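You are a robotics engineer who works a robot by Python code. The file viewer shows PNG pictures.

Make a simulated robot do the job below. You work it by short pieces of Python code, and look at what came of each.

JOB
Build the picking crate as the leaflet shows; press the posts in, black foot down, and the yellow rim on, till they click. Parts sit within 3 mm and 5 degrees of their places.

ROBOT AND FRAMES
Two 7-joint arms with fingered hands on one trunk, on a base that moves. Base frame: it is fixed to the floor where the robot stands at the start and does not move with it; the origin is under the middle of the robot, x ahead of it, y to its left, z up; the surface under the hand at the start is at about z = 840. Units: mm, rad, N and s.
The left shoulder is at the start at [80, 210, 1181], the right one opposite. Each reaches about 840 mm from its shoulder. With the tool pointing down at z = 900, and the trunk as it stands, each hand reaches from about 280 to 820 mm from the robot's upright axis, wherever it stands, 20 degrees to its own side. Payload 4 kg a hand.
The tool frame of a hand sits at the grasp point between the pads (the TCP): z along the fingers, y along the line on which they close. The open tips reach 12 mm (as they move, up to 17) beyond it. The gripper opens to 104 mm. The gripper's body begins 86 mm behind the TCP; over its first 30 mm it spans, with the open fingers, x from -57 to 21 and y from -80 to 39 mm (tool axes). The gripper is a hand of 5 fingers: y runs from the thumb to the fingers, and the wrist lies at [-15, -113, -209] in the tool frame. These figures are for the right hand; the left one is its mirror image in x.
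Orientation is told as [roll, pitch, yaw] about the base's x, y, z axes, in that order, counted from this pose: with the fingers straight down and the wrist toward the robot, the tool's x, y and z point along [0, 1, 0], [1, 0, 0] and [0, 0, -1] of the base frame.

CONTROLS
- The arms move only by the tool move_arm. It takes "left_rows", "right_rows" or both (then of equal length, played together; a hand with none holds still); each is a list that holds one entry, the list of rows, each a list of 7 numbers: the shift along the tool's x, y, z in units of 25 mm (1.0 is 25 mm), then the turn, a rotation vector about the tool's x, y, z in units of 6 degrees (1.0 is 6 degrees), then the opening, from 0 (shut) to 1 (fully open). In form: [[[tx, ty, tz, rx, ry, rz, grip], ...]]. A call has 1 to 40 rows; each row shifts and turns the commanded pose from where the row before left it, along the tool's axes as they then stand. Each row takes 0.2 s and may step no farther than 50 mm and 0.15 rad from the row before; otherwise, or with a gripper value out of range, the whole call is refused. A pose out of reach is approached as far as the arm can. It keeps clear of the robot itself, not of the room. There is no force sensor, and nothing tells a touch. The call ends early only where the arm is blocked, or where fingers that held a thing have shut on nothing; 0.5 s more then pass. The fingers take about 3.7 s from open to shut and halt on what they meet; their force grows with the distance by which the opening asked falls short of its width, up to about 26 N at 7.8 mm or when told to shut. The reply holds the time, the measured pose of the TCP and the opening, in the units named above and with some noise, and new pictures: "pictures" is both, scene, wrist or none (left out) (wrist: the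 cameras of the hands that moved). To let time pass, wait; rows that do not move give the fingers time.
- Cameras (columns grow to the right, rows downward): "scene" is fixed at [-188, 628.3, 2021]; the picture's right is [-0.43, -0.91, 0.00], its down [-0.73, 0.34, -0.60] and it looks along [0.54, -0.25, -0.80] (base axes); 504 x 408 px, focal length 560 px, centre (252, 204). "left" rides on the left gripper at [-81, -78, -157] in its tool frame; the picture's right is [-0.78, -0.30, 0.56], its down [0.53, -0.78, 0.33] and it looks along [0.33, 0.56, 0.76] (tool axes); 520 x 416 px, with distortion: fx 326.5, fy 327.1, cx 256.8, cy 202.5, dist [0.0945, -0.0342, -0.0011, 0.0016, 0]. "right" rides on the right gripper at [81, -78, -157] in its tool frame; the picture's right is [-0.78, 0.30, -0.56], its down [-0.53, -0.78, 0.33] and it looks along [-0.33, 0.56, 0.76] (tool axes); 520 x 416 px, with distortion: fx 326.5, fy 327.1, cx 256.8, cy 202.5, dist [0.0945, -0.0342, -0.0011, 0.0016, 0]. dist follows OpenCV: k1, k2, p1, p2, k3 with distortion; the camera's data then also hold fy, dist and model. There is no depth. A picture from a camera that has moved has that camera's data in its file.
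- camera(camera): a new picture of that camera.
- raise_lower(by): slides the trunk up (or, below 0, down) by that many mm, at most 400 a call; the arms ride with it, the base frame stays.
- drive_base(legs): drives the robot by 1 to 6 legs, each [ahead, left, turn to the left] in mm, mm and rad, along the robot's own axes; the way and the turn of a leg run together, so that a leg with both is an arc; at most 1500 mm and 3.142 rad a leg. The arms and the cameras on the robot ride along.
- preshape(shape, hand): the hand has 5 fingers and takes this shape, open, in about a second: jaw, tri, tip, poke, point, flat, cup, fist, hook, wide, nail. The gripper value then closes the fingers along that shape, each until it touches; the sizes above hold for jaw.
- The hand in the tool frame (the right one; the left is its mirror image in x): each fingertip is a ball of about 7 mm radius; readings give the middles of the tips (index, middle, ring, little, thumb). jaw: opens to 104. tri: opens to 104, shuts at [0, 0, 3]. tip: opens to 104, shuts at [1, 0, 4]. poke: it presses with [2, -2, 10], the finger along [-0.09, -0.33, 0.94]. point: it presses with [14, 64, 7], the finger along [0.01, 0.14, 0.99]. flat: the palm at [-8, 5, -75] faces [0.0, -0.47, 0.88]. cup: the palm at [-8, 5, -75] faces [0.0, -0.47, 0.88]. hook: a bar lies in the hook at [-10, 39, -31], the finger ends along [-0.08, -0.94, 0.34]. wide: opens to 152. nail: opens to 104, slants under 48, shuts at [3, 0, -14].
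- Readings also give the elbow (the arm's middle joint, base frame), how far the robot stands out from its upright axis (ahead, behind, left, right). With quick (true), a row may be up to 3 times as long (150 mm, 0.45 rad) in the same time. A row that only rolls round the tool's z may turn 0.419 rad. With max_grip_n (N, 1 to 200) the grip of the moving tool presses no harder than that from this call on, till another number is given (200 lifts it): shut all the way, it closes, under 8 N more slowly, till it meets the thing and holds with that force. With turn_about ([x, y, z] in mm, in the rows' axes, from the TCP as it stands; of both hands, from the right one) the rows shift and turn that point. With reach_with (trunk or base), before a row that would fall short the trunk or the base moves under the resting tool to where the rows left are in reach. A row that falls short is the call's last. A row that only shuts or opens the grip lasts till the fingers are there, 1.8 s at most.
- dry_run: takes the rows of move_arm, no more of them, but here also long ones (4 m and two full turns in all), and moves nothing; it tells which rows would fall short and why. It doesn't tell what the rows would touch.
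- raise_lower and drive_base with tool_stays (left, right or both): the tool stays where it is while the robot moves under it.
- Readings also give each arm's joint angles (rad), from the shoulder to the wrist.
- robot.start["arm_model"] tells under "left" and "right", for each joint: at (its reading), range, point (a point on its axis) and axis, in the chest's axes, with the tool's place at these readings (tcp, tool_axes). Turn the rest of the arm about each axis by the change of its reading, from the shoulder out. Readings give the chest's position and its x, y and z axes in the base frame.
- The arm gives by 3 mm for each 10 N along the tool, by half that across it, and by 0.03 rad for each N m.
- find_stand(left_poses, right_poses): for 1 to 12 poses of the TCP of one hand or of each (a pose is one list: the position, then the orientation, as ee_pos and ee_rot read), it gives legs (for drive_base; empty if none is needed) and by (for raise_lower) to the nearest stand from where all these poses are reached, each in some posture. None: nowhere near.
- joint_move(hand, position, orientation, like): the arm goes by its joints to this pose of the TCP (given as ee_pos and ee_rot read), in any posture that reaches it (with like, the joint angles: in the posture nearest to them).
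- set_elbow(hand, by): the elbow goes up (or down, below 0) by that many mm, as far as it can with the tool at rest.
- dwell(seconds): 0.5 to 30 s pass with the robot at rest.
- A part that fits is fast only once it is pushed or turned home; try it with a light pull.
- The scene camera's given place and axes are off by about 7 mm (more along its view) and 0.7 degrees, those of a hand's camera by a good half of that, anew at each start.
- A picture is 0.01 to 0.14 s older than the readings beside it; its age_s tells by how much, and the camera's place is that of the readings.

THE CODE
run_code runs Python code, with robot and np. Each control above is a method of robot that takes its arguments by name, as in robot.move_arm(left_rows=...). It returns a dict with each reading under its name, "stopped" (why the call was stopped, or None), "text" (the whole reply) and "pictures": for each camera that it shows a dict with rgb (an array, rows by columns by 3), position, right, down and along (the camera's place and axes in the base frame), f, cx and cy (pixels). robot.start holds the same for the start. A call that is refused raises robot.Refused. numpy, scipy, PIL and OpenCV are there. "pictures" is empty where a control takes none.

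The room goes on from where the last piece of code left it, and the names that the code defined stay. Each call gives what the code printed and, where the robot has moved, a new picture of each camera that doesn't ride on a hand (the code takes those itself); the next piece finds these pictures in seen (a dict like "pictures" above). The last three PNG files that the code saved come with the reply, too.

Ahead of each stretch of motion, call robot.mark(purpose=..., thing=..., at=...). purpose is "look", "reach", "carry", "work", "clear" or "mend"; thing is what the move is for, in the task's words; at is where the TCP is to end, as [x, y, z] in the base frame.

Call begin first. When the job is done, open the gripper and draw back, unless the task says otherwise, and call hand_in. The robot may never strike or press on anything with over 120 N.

Request:
begin()

```text
The code runs in /workdir/runs/start0.
time_s: 0.0
left_ee_pos: [461.1, 398.8, 1161.7]
left_ee_rot: [-0.003, 0.002, -0.001]
left_finger_gap: 103.7
left_shape: jaw
left_fingertips: [[-6.2, 57.6, 2.4], [11.4, 59.0, 4.0], [27.9, 59.7, -0.5], [42.9, 57.2, -19.1], [-0.2, -59.3, 1.8]]
left_joint angles: [1.04, 1.374, -0.471, 1.62, 1.068, -2.014, 0.134]
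left_elbow: [218.0, 465.7, 1104.9]
right_ee_pos: [541.6, -30.1, 1126.9]
right_ee_rot: [-0.002, 0.003, 0.0]
right_finger_gap: 103.7
right_shape: jaw
right_fingertips: [[5.6, 57.2, 4.3], [-10.2, 59.3, 3.9], [-28.3, 58.9, -0.1], [-42.8, 57.5, -19.0], [0.1, -58.8, 1.9]]
right_joint angles: [-0.628, 1.23, 0.25, 1.499, -0.572, -2.016, 0.033]
right_elbow: [299.5, -46.0, 1063.8]
trunk travel left (down, up): [-556.0, 284.0]
robot x, y, heading: [0.9, 2.7, -0.001]
stands out: [617.0, 270.0, 534.0, 298.0]
chest position: [2.9, 2.3, 1180.8]
chest axes: [[1.0, 0.0, -0.0027], [0.0, 1.0, -0.0016], [0.0027, 0.0016, 1.0]]
at 0 s; pictures: scene
```

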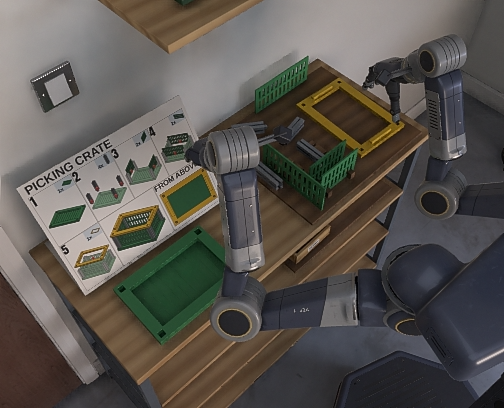

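```python
from PIL import Image
import cv2, json
print({k:(v if k not in ('pictures',) else None) for k,v in robot.start.items() if k!='text'})
P={}
for c in ['scene','left','right']:
    r=robot.camera(camera=c)
    p=r['pictures'][c]; P[c]=p
    print(c,{k:v for k,v in p.items() if k!='rgb'})
    im=Image.fromarray(p['rgb']); s=3 if c=='scene' else 2
    im.resize((im.width*s,im.height*s),Image.LANCZOS).save(f'{c}0.png')
```

```text
{'stopped': None, 'time_s': 0.0, 'left_ee_pos': [461.1, 398.8, 1161.7], 'left_ee_rot': [-0.003, 0.002, -0.001], 'left_finger_gap': 103.7, 'left_shape': 'jaw', 'left_fingertips': [[-6.2, 57.6, 2.4], [11.4, 59.0, 4.0], [27.9, 59.7, -0.5], [42.9, 57.2, -19.1], [-0.2, -59.3, 1.8]], 'left_joint angles': [1.04, 1.374, -0.471, 1.62, 1.068, -2.014, 0.134], 'left_elbow': [218.0, 465.7, 1104.9], 'right_ee_pos': [541.6, -30.1, 1126.9], 'right_ee_rot': [-0.002, 0.003, 0.0], 'right_finger_gap': 103.7, 'right_shape': 'jaw', 'right_fingertips': [[5.6, 57.2, 4.3], [-10.2, 59.3, 3.9], [-28.3, 58.9, -0.1], [-42.8, 57.5, -19.0], [0.1, -58.8, 1.9]], 'right_joint angles': [-0.628, 1.23, 0.25, 1.499, -0.572, -2.016, 0.033], 'right_elbow': [299.5, -46.0, 1063.8], 'trunk travel left (down, up)': [-556.0, 284.0], 'robot x, y, heading': [0.9, 2.7, -0.001], 'stands out': [617.0, 270.0, 534.0, 298.0], 'chest position': [2.9, 2.3, 1180.8], 'chest axes': [[1.0, 0.0, -0.0027], [0.0, 1.0, -0.0016], [0.0027, 0.0016, 1.0]], 'pictures': None, 'arm_model': {'left': {'at': [1.04091, 1.37375, -0.47176, 1.62019, 1.06849, -2.01463, 0.13387], 'range': [[-1.8675, 1.8675], [-1.15192, 2.16421], [-2.56563, 2.56563], [0.03491, 2.56563], [-2.86234, 2.86234], [-2.00713, 2.00713], [-3.00197, 3.00197]], 'point': [[76.6, 208.0, 70.6], [76.8, 208.1, 0.6], [121.5, 284.3, -16.7], [216.1, 463.7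, -74.8], [249.2, 435.1, 13.0], [341.6, 410.1, 193.1], [383.9, 410.3, 137.4]], 'axis': [[-0.0027, -0.0016, 1.0], [0.8629, -0.5054, 0.0015], [-0.4962, -0.8465, 0.1932], [0.7248, -0.5263, -0.4445], [-0.4528, 0.1223, -0.8832], [-0.1061, -0.9909, -0.0828], [-0.6051, -0.0018, 0.7962]], 'slides': [False, False, False, False, False, False, False], 'tcp': [455.9, 395.6, -15.6], 'tool_axes': [[-0.0002, 1.0, 0.0021], [1.0, 0.0002, 0.0041], [0.0041, 0.0021, -1.0]]}, 'right': {'at': [-0.62745, 1.23116, 0.24888, 1.49837, -0.57229, -2.01551, 0.03334], 'range': [[-1.8675, 1.8675], [-1.15192, 2.16421], [-2.56563, 2.56563], [0.03491, 2.56563], [-2.86234, 2.86234], [-2.00713, 2.00713], [-3.00197, 3.00197]], 'point': [[76.6, -212.0, 70.0], [76.8, -211.9, 0.0], [145.6, -162.0, -29.8], [298.0, -45.4, -117.4], [327.3, -53.7, -24.2], [420.7, -47.9, 157.1], [463.1, -47.8, 101.4]], 'axis': [[0.0027, 0.0016, -1.0], [0.5871, -0.8095, 0.0003], [0.7641, 0.5541, -0.3303], [0.5032, -0.8324, -0.2322], [0.4578, 0.0288, 0.8886], [0.0261, -0.9995, 0.019], [0.6053, 0.0007, -0.796]], 'slides': [False, False, False, False, False, False, False], 'tcp': [535.1, -32.7, -51.6], 'tool_axes': [[0.0004, 1.0, 0.0012], [1.0, -0.0004, 0.0043], [0.0043, 0.0012, -1.0]]}}}
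scene {'position': array([-188. ,  628.3, 2021. ]), 'right': array([-0.4252, -0.9051,  0.    ]), 'down': array([-0.7257,  0.341 , -0.5975]), 'along': array([ 0.5408, -0.2541, -0.8018]), 'f': 560.5, 'cx': 252.0, 'cy': 204.0, 'age_s': 0.051}
left {'position': array([ 384.3,  318.5, 1318.4]), 'right': array([-0.2957, -0.777 , -0.5557]), 'down': array([-0.7777,  0.5336, -0.3323]), 'along': array([ 0.5547,  0.3339, -0.7621]), 'f': 326.5, 'cx': 256.8, 'cy': 202.5, 'fy': 327.1, 'dist': array([ 0.0945, -0.0342, -0.0011,  0.0016,  0.    ]), 'model': 'radial', 'age_s': 0.037}
right {'position': array([ 463.5,   52.9, 1284.2]), 'right': array([ 0.2979, -0.7755,  0.5566]), 'down': array([-0.7771, -0.5357, -0.3304]), 'along': array([ 0.5544, -0.3341, -0.7622]), 'f': 326.5, 'cx': 256.8, 'cy': 202.5, 'fy': 327.1, 'dist': array([ 0.0945, -0.0342, -0.0011,  0.0016,  0.    ]), 'model': 'radial', 'age_s': 0.027}
at 0 s; pictures: scene0.png, left0.png, right0.png
```

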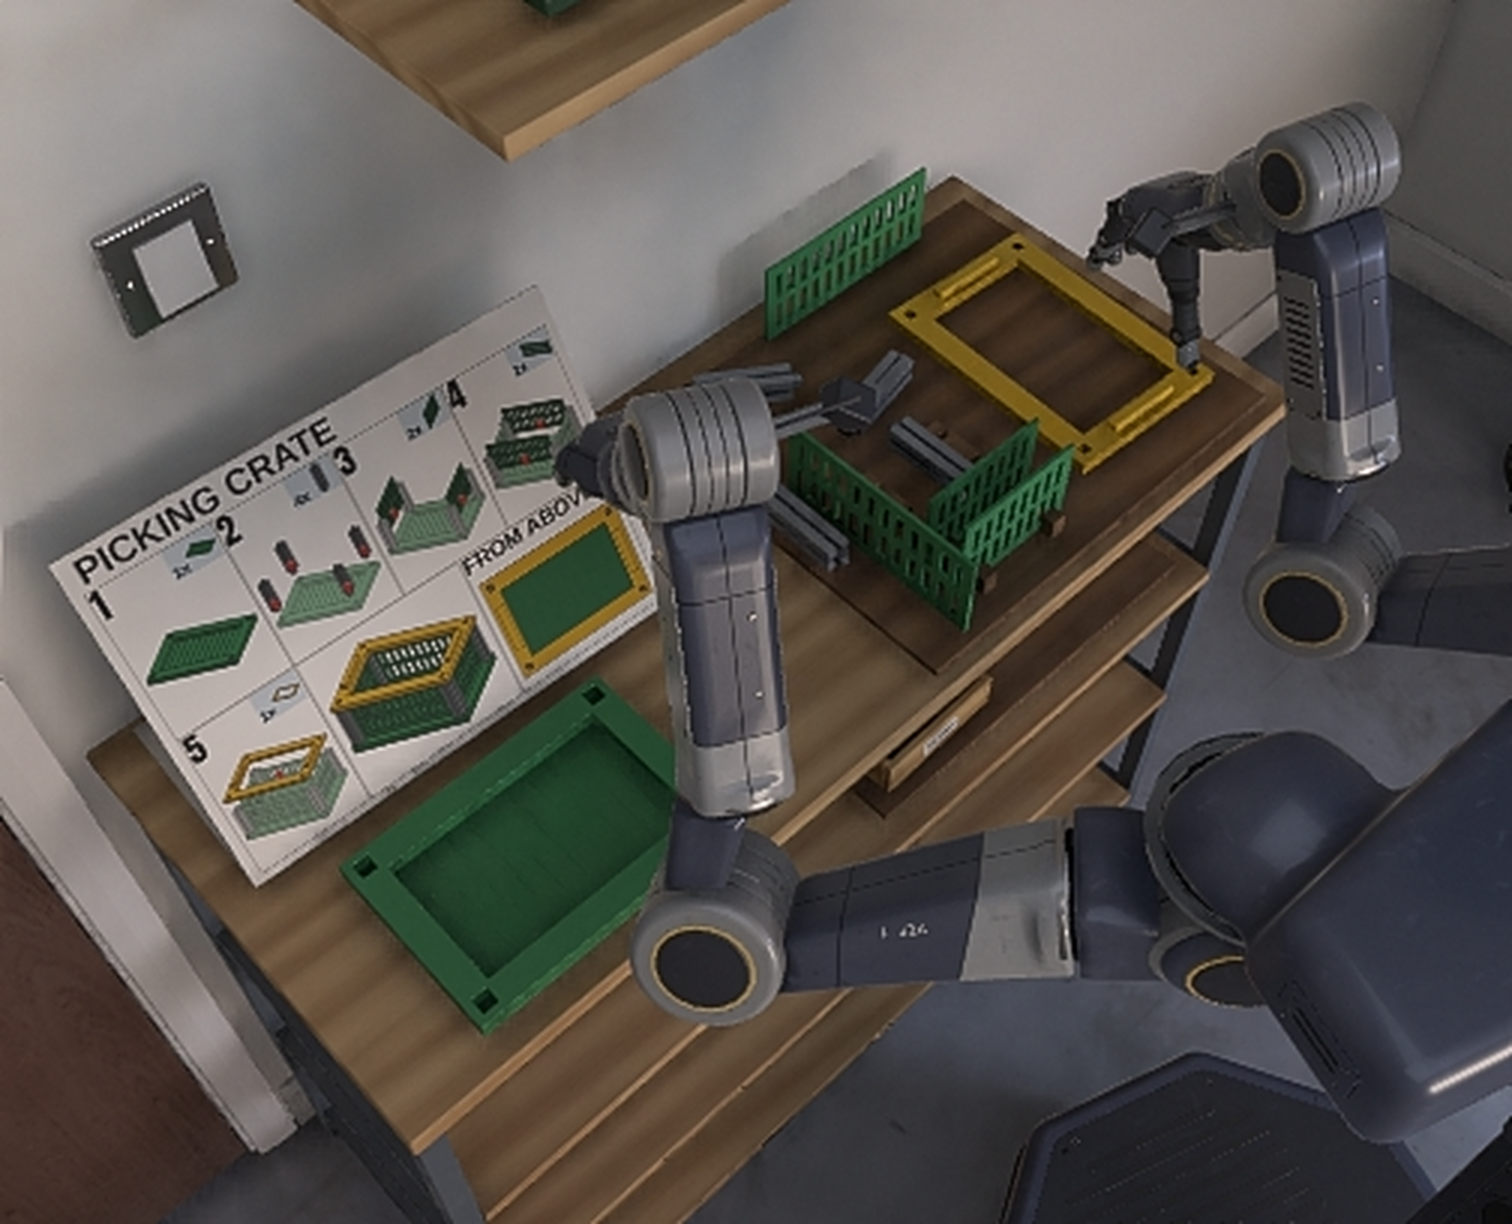

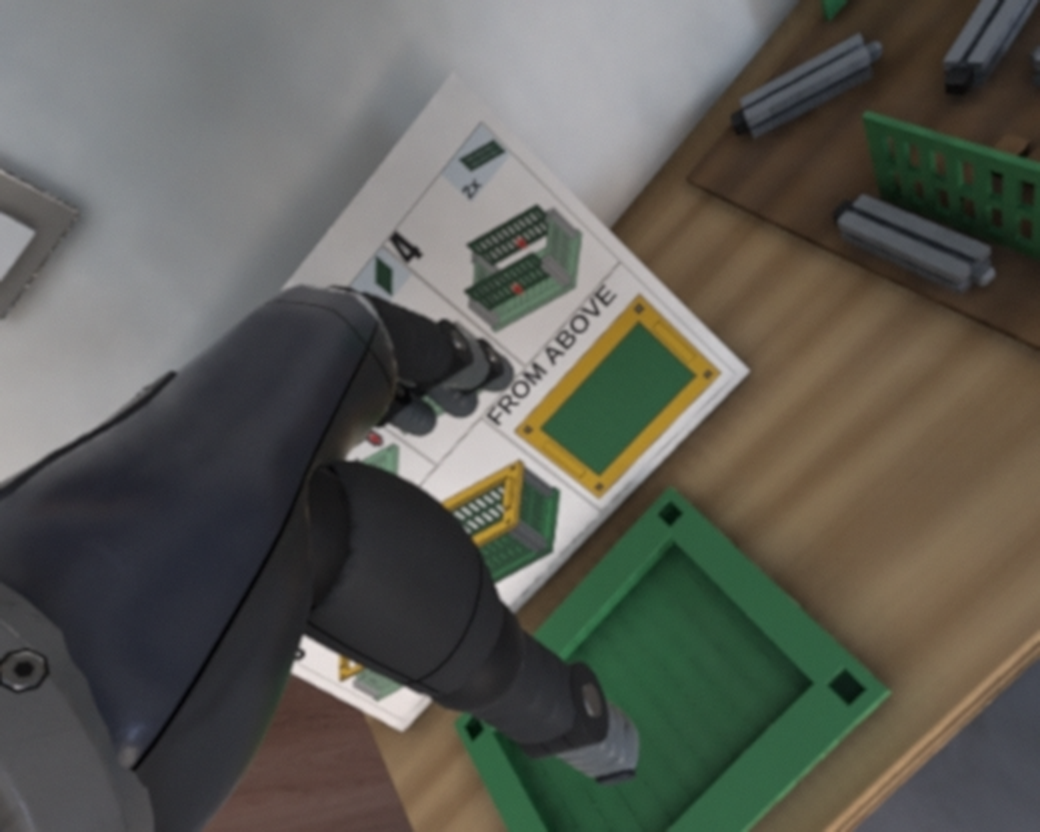

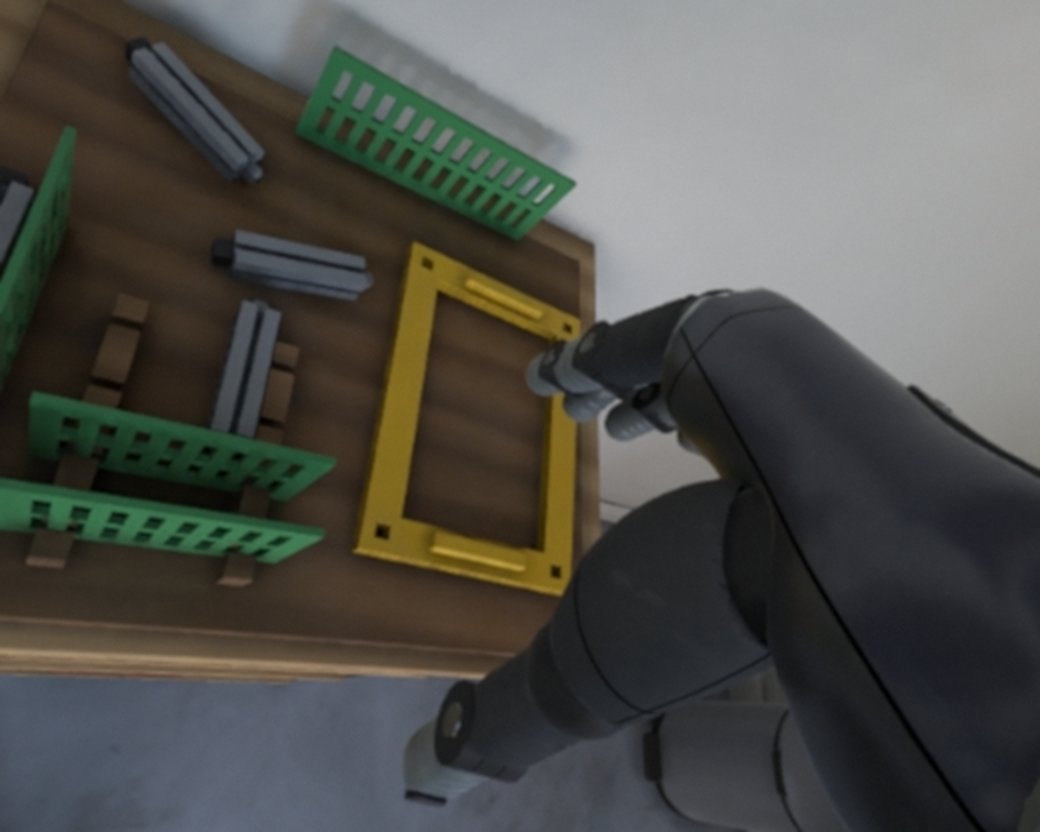

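```python
def grab(c,n=6):
    acc=None
    for i in range(n):
        r=robot.camera(camera=c); p=r['pictures'][c]
        acc=p['rgb'].astype(float) if acc is None else acc+p['rgb']
    q=dict(p); q['rgb']=(acc/n).round().astype(np.uint8); q['f32']=acc/n
    return q
def crop(p,x0,y0,x1,y1,s,name,grid=0,gain=1.0):
    a=np.clip(p['rgb'].astype(float)*gain,0,255).astype(np.uint8)
    a=cv2.resize(a[y0:y1,x0:x1],None,fx=s,fy=s,interpolation=cv2.INTER_CUBIC)
    if grid:
        for x in range((x0//grid+1)*grid,x1,grid):
            X=int((x-x0+0.5)*s); cv2.line(a,(X,0),(X,10),(255,255,0),1); cv2.putText(a,str(x),(X+2,20),0,0.4,(255,255,0),1)
        for y in range((y0//grid+1)*grid,y1,grid):
            Y=int((y-y0+0.5)*s); cv2.line(a,(0,Y),(10,Y),(255,255,0),1); cv2.putText(a,str(y),(12,Y+4),0,0.4,(255,255,0),1)
    Image.fromarray(a).save(name)
S0=grab('scene',10); L0=grab('left',8); R0=grab('right',8)
crop(S0,10,90,225,300,6,'a.png')
crop(L0,170,30,390,300,5,'b.png')
crop(S0,220,45,435,230,6,'c.png',gain=1.3)
```

```text
at 0 s; pictures: a.png, b.png, c.png
```

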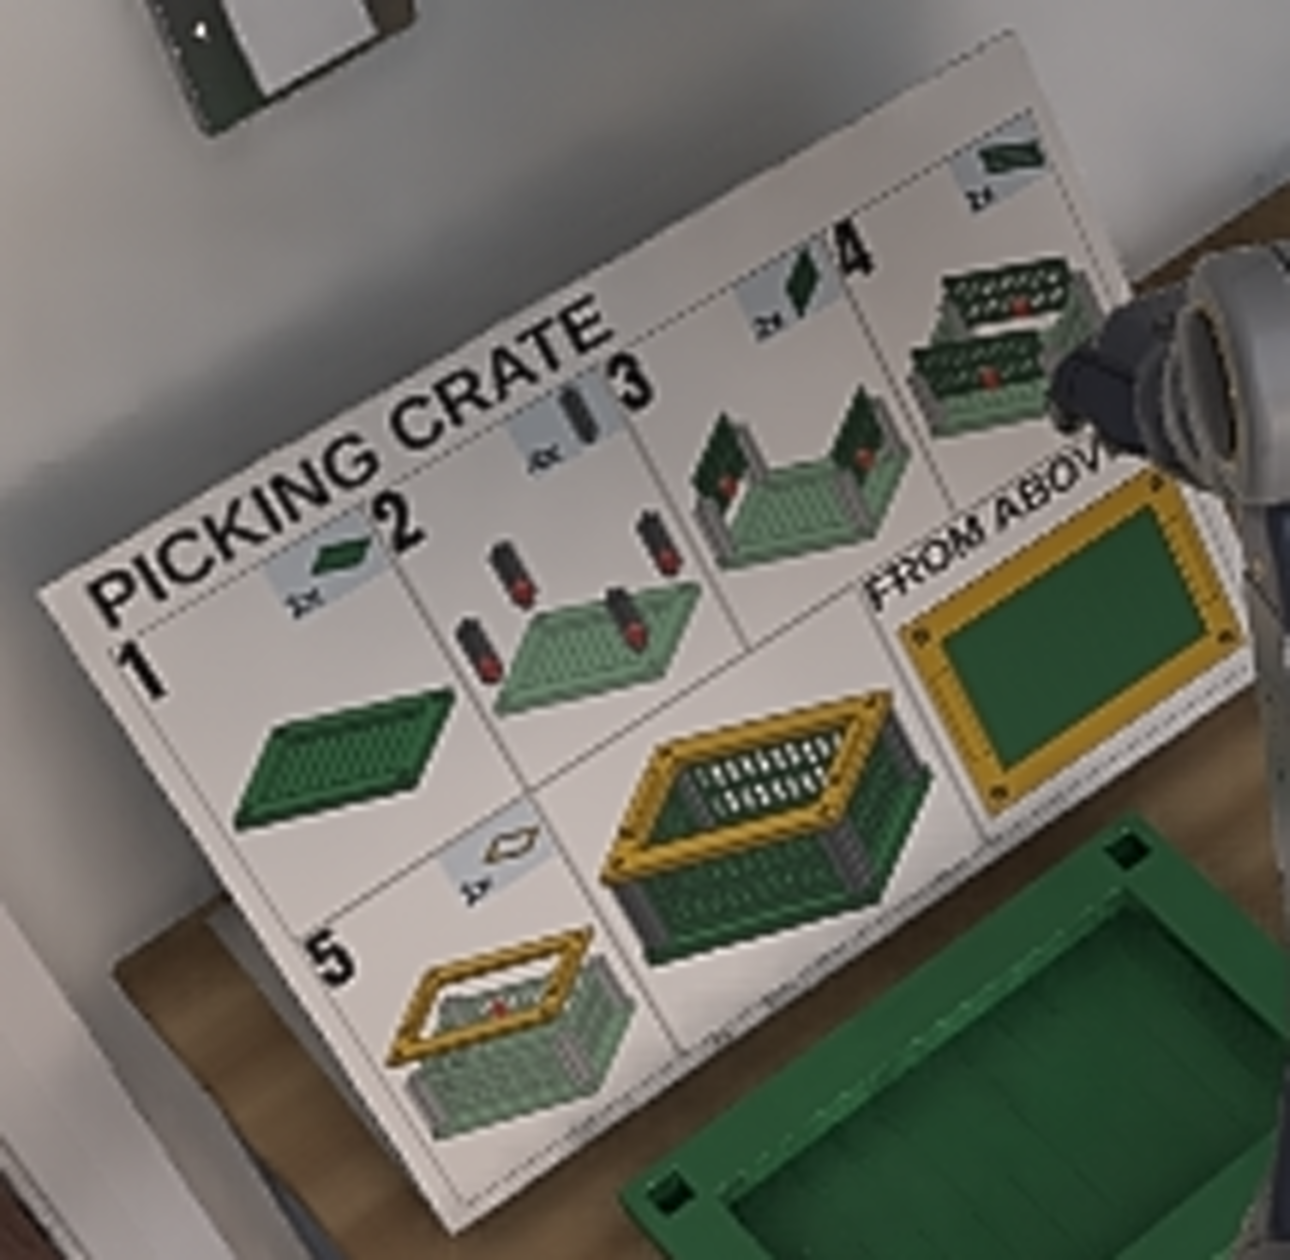

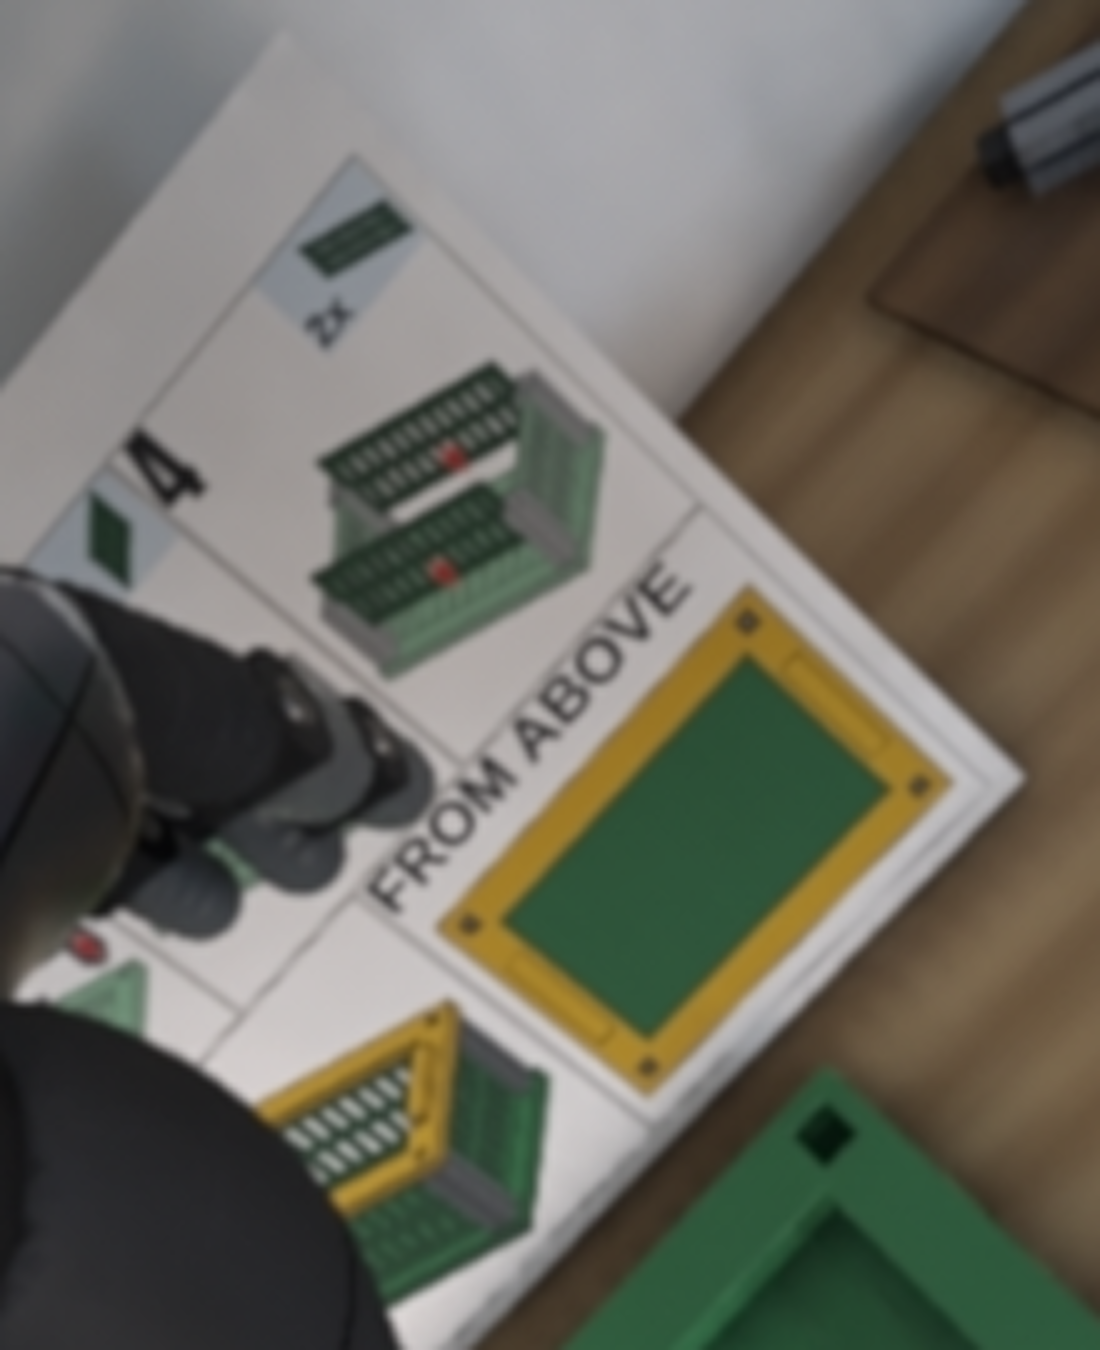

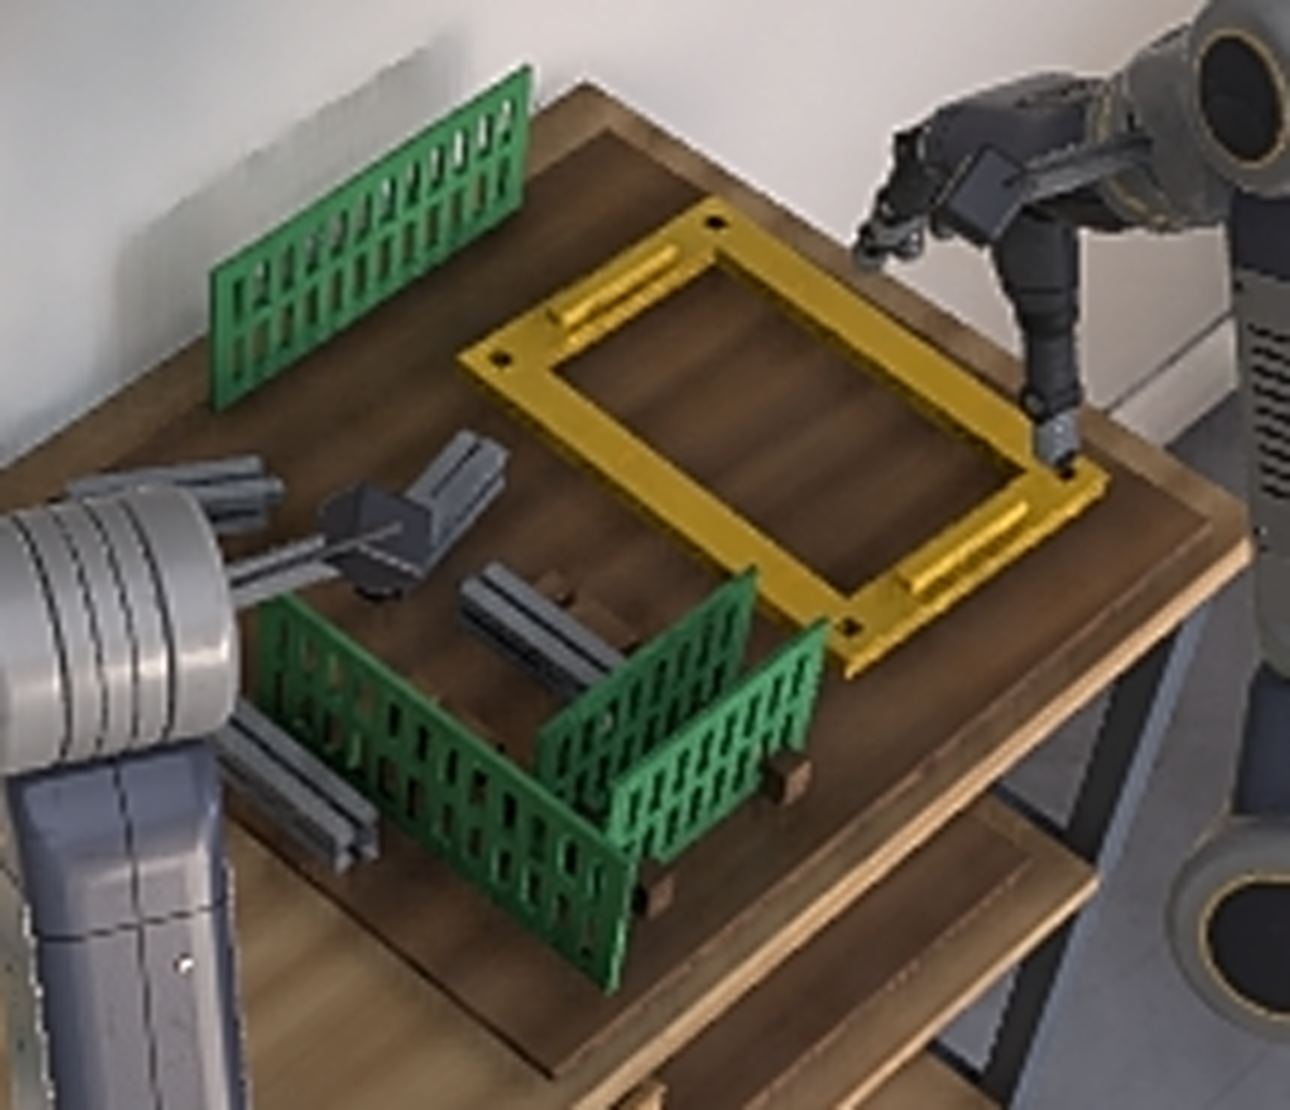

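```python
crop(R0,0,0,200,170,6,'a.png',grid=10,gain=1.8)
crop(R0,0,130,200,310,6,'b.png',grid=10,gain=1.8)
crop(L0,340,0,520,170,7,'c.png',grid=10,gain=1.6)
```

```text
at 0 s; pictures: a.png, b.png, c.png
```

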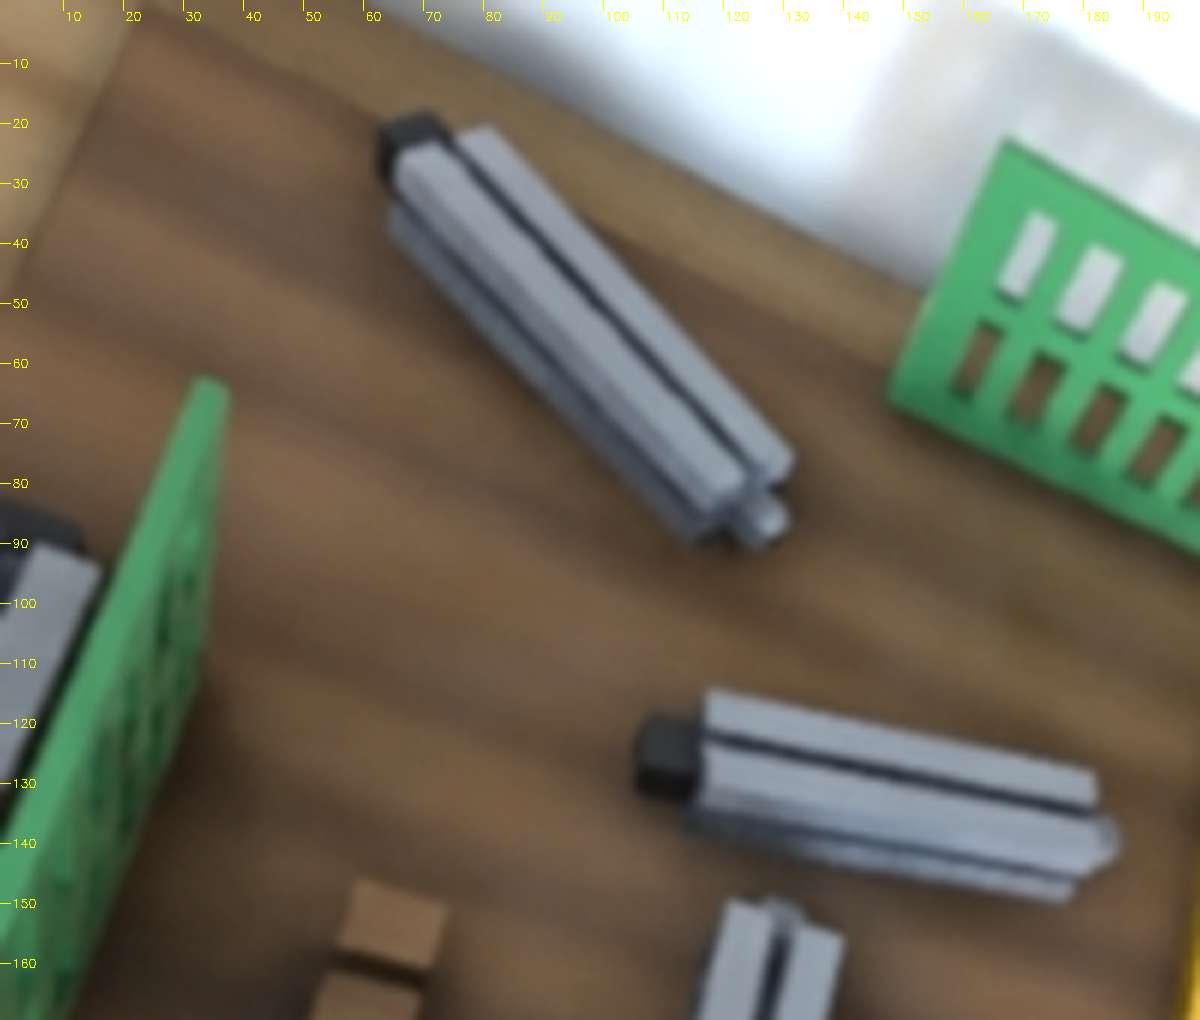

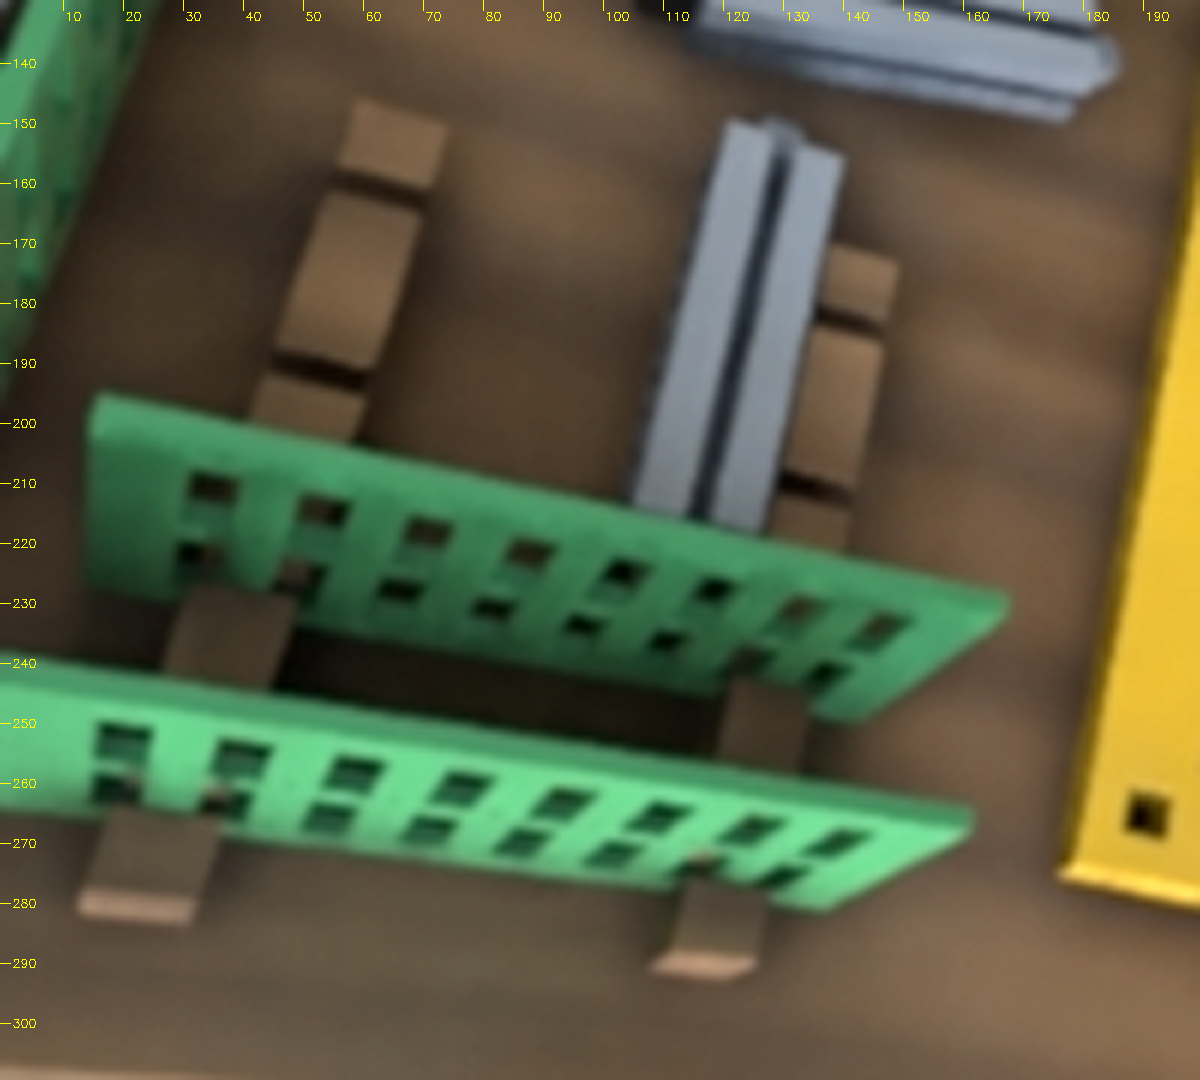

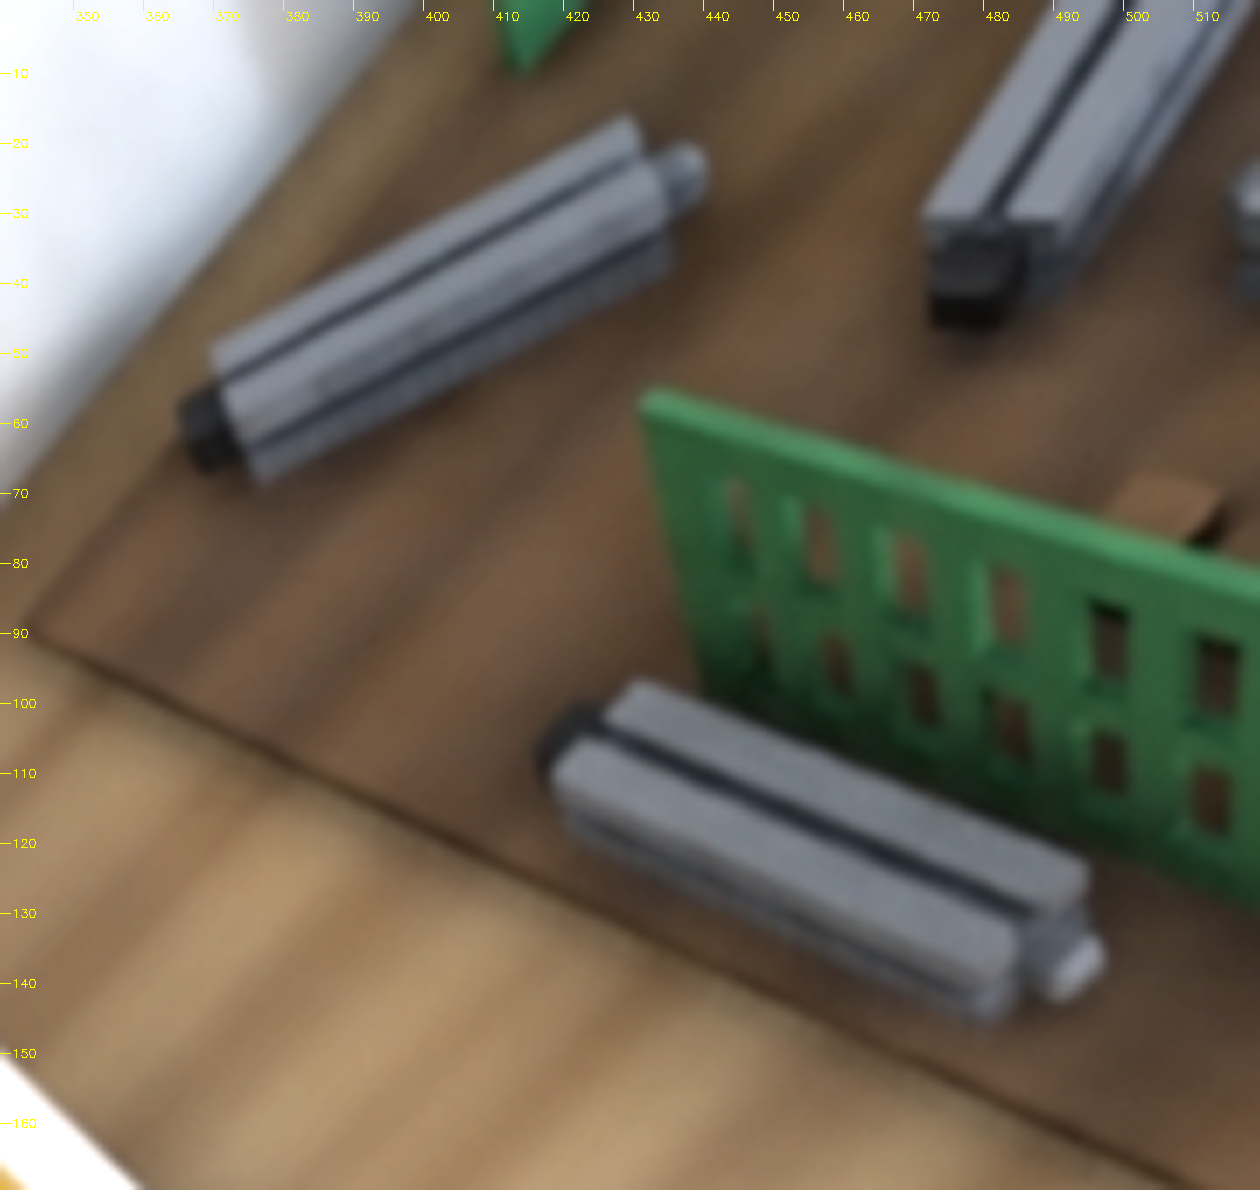

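```python
from scipy.spatial.transform import Rotation as Rot
from scipy.optimize import least_squares
np.set_printoptions(precision=2,suppress=True,linewidth=160)
def Kof(p):
    K=np.array([[p['f'],0,p['cx']],[0,p.get('fy',p['f']),p['cy']],[0,0,1.]]); D=np.array(p.get('dist',np.zeros(5)),float); return K,D
def Rc(p):
    M=np.array([p['right'],p['down'],p['along']],float).T
    u,s,vt=np.linalg.svd(M); return u@vt
def ray(p,u,v):
    K,D=Kof(p); x=cv2.undistortPointsIter(np.array([[[u,v]]],float),K,D,None,None,(3,50,1e-9))[0,0]
    d=Rc(p)@np.array([x[0],x[1],1.]); return np.array(p['position'],float),d/np.linalg.norm(d)
def onz(p,u,v,z):
    o,d=ray(p,u,v); return o+d*(z-o[2])/d[2]
def proj(p,X):
    X=np.atleast_2d(np.array(X,float)); K,D=Kof(p); Y=(X-p['position'])@Rc(p)
    x=Y[:,0]/Y[:,2]; y=Y[:,1]/Y[:,2]; r2=x*x+y*y
    r2c=np.minimum(r2,2.0)
    k=1+D[0]*r2c+D[1]*r2c**2+D[4]*r2c**3
    xd=x*k+2*D[2]*x*y+D[3]*(r2+2*x*x); yd=y*k+D[2]*(r2+2*y*y)+2*D[3]*x*y
    return np.stack([K[0,0]*xd+K[0,2],K[1,1]*yd+K[1,2]],1)
def tri(*obs):
    A=np.zeros((3,3));b=np.zeros(3);rs=[]
    for p,u,v in obs:
        o,d=ray(p,u,v);M=np.eye(3)-np.outer(d,d);A+=M;b+=M@o;rs.append((o,M))
    X=np.linalg.solve(A,b); return X,[round(float(np.linalg.norm(M@(X-o))),1) for o,M in rs]
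def ortho(p,z,x0,x1,y0,y1,s,name=None,gain=1.5,grid=50):
    # up = +x, left=+y
    ys=np.arange(y1,y0,-1/s); xs=np.arange(x1,x0,-1/s)
    YY,XX=np.meshgrid(ys,xs)
    uv=proj(p,np.stack([XX.ravel(),YY.ravel(),np.full(XX.size,z)],1)).astype(np.float32)
    a=cv2.remap(np.clip(p['rgb']*float(gain),0,255).astype(np.uint8),uv[:,0].reshape(XX.shape),uv[:,1].reshape(XX.shape),cv2.INTER_CUBIC)
    if grid:
        for x in range(int(np.ceil(x0/grid))*grid,int(x1),grid):
            for y in range(int(np.ceil(y0/grid))*grid,int(y1),grid):
                cv2.drawMarker(a,(int(round((y1-y)*s)),int(round((x1-x)*s))),(255,0,255),0,6,1)
            cv2.putText(a,str(x),(0,int((x1-x)*s)+4),0,0.45,(0,255,255),1)
        for y in range(int(np.ceil(y0/grid))*grid,int(y1),grid):
            cv2.putText(a,str(y),(int((y1-y)*s)-12,12),0,0.45,(0,255,255),1)
    if name: Image.fromarray(a).save(name)
    return a
ortho(S0,845,300,950,-250,800,1.4,'a.png');ortho(L0,845,300,950,-250,800,1.4,'b.png');ortho(R0,845,300,950,-250,800,1.4,'c.png')
def c2(x0,y0,s): return lambda X,Y:(x0+X/s-0.5,y0+Y/s-0.5)
sc=c2(220,45,6); ra=c2(0,0,6); rb=c2(0,130,6); lc=c2(340,0,7); r2=c2(0,0,2); s3=c2(0,0,3)
print('far long top-left',tri((S0,*sc(213,270)),(R0,*ra(1004,138))))
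print('far long bot-left',tri((S0,*sc(218,412)),(R0,*ra(888,400)),(L0,*lc(525,72))))
print('far long top-right',tri((S0,*sc(530,64)),(R0,*r2(577,183))))
print('far long bot-right',tri((S0,*sc(522,205)),(R0,*r2(519,239))))
print('near long top far',tri((L0,*lc(652,395)),(R0,*ra(212,380))))
print('rim holes',tri((S0,*sc(500,358)),(R0,*r2(427,262))),tri((S0,*sc(714,221)),(R0,*r2(568,328))),tri((S0,*sc(850,627)),(R0,*r2(382,531))),tri((S0,*sc(1066,473)),(R0,*r2(556,571))))
print('short1 top',tri((S0,*sc(755,567)),(R0,*rb(1008,600))),tri((S0,*sc(538,735)),(R0,*rb(95,405))))
print('short2 top',tri((S0,*sc(828,620)),(R0,*rb(972,815))))
print('base holes',tri((S0,*s3(593,694)),(L0,*r2(670,513))),tri((S0,*s3(365,866)),(L0,*r2(473,729))))
print('post A peg',tri((L0,*lc(690,170)),(R0,*ra(768,522))))
print('post B corner',tri((L0,*lc(922,215)),(R0,*ra(708,690))))
```

```text
far long top-left (array([866.74, 122.45, 963.5 ]), [9.8, 9.8])
far long bot-left (array([870.92, 125.15, 861.66]), [17.7, 3.0, 15.4])
far long top-right (array([940.65, -79.35, 957.77]), [11.1, 11.1])
far long bot-right (array([912.86, -69.17, 895.19]), [10.3, 10.3])
near long top far (array([701.55, 191.1 , 931.88]), [2.5, 2.5])
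rim holes (array([810.74,  -3.45, 908.94]), [8.3, 8.3]) (array([ 830.49, -127.67,  928.17]), [10.3, 10.3]) (array([596.21, -56.48, 921.61]), [1.9, 1.9]) (array([ 626.97, -181.01,  931.38]), [7.8, 7.8])
short1 top (array([593.86,   0.41, 986.44]), [0.8, 0.8]) (array([563.42, 117.16, 966.47]), [2.8, 2.8])
short2 top (array([560.6 , -13.14, 981.59]), [1.6, 1.6])
base holes (array([545.97, 425.39, 901.54]), [4.2, 4.2]) (array([485.04, 636.97, 882.44]), [4.9, 4.9])
post A peg (array([815.27, 128.64, 849.95]), [3.4, 3.4])
post B corner (array([757.8 , 113.99, 858.74]), [2.4, 2.4])
at 0 s; pictures: a.png, b.png, c.png
```

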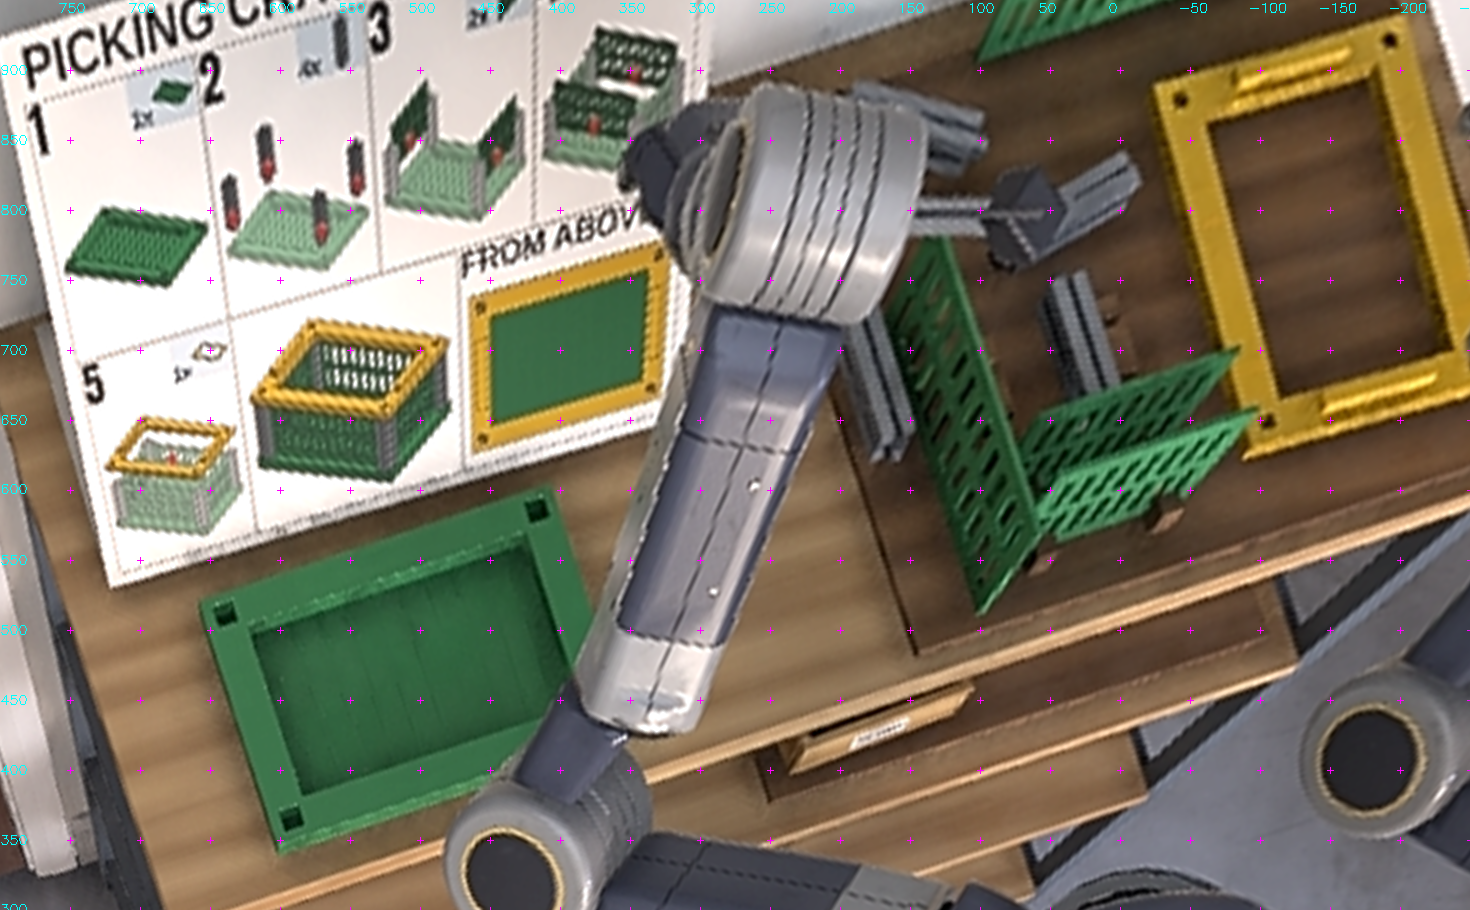

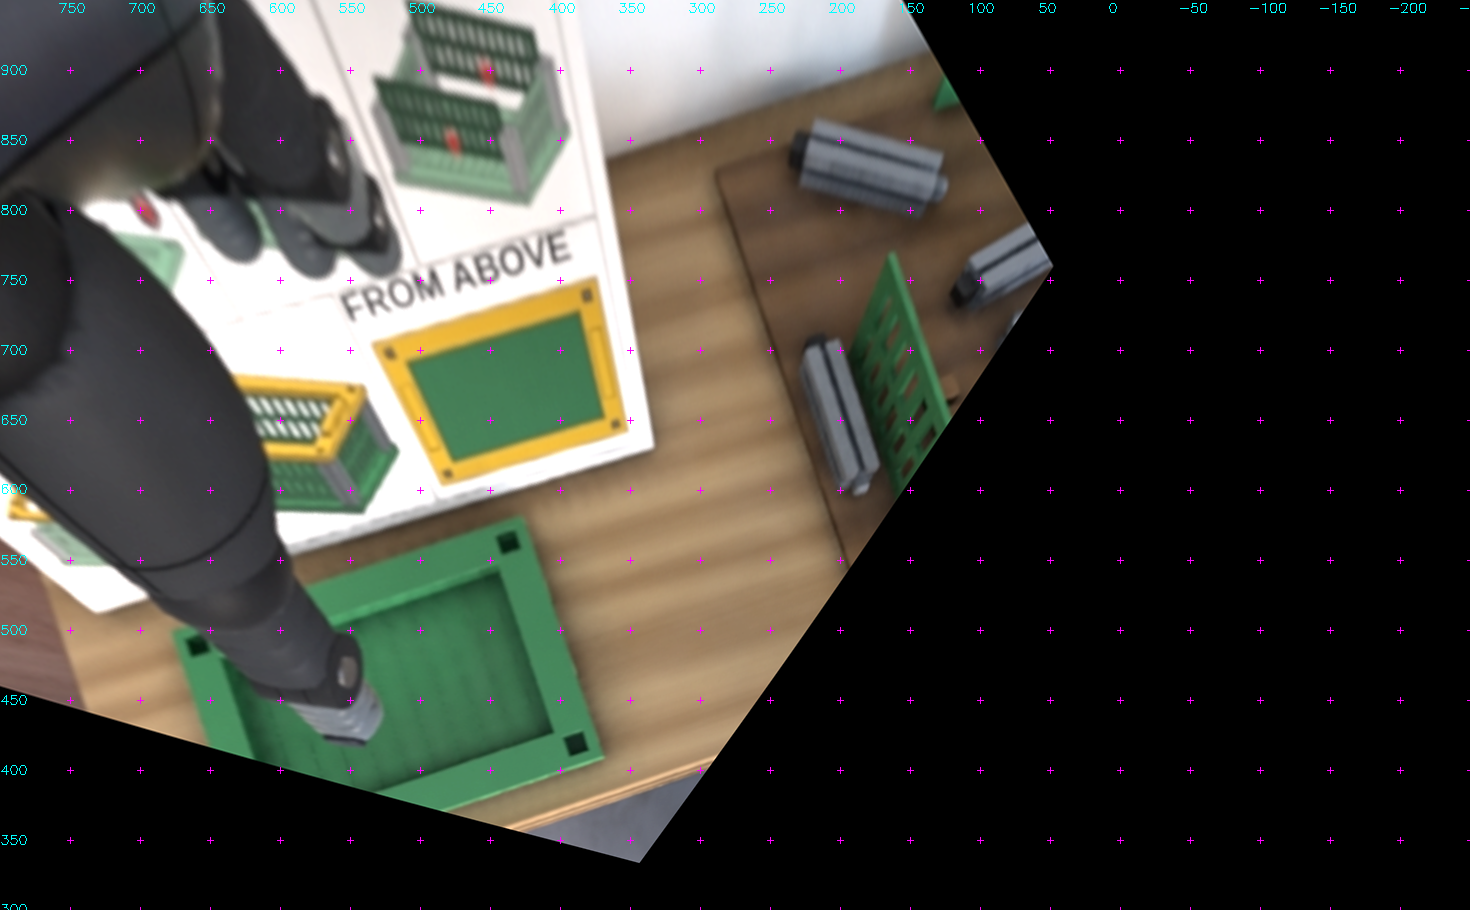

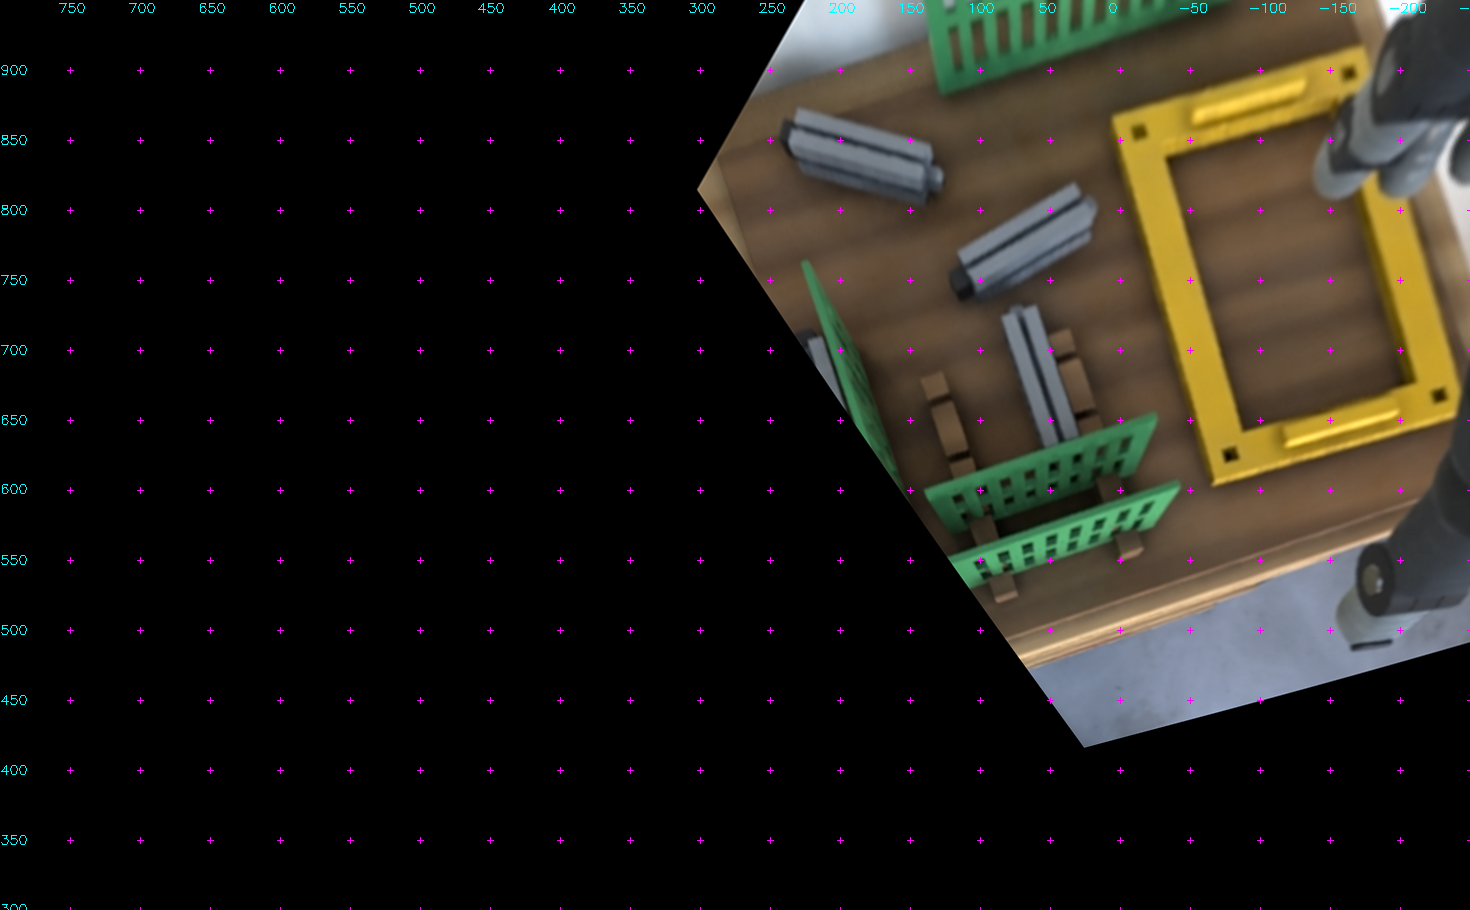

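```python
r=robot.camera(camera='left'); print(r.keys()); print(r['text'])
for i in range(4):
    r=robot.camera(camera='left'); p=r['pictures']['left']; print(p['position'],p['along'].round(4).tolist(), r.get('left_ee_pos'),r.get('left_ee_rot'))
print([m for m in dir(robot) if not m.startswith('_')])
crop(L0,215,230,455,416,5,'a.png',grid=10,gain=1.6)
crop(R0,140,10,310,305,4,'b.png',grid=10,gain=1.6)
crop(S0,105,215,240,350,8,'c.png',grid=10,gain=1.6)
import time,os; print(os.cpu_count())
```

```text
dict_keys(['stopped', 'text', 'taken', 'pictures'])
taken
[ 384.3  318.5 1318.4] [0.5547, 0.3339, -0.7621] None None
[ 384.3  318.5 1318.4] [0.5547, 0.3339, -0.7621] None None
[ 384.3  318.5 1318.4] [0.5547, 0.3339, -0.7621] None None
[ 384.3  318.5 1318.4] [0.5547, 0.3339, -0.7621] None None
['Refused', 'start']
2
at 0 s; pictures: a.png, b.png, c.png
```

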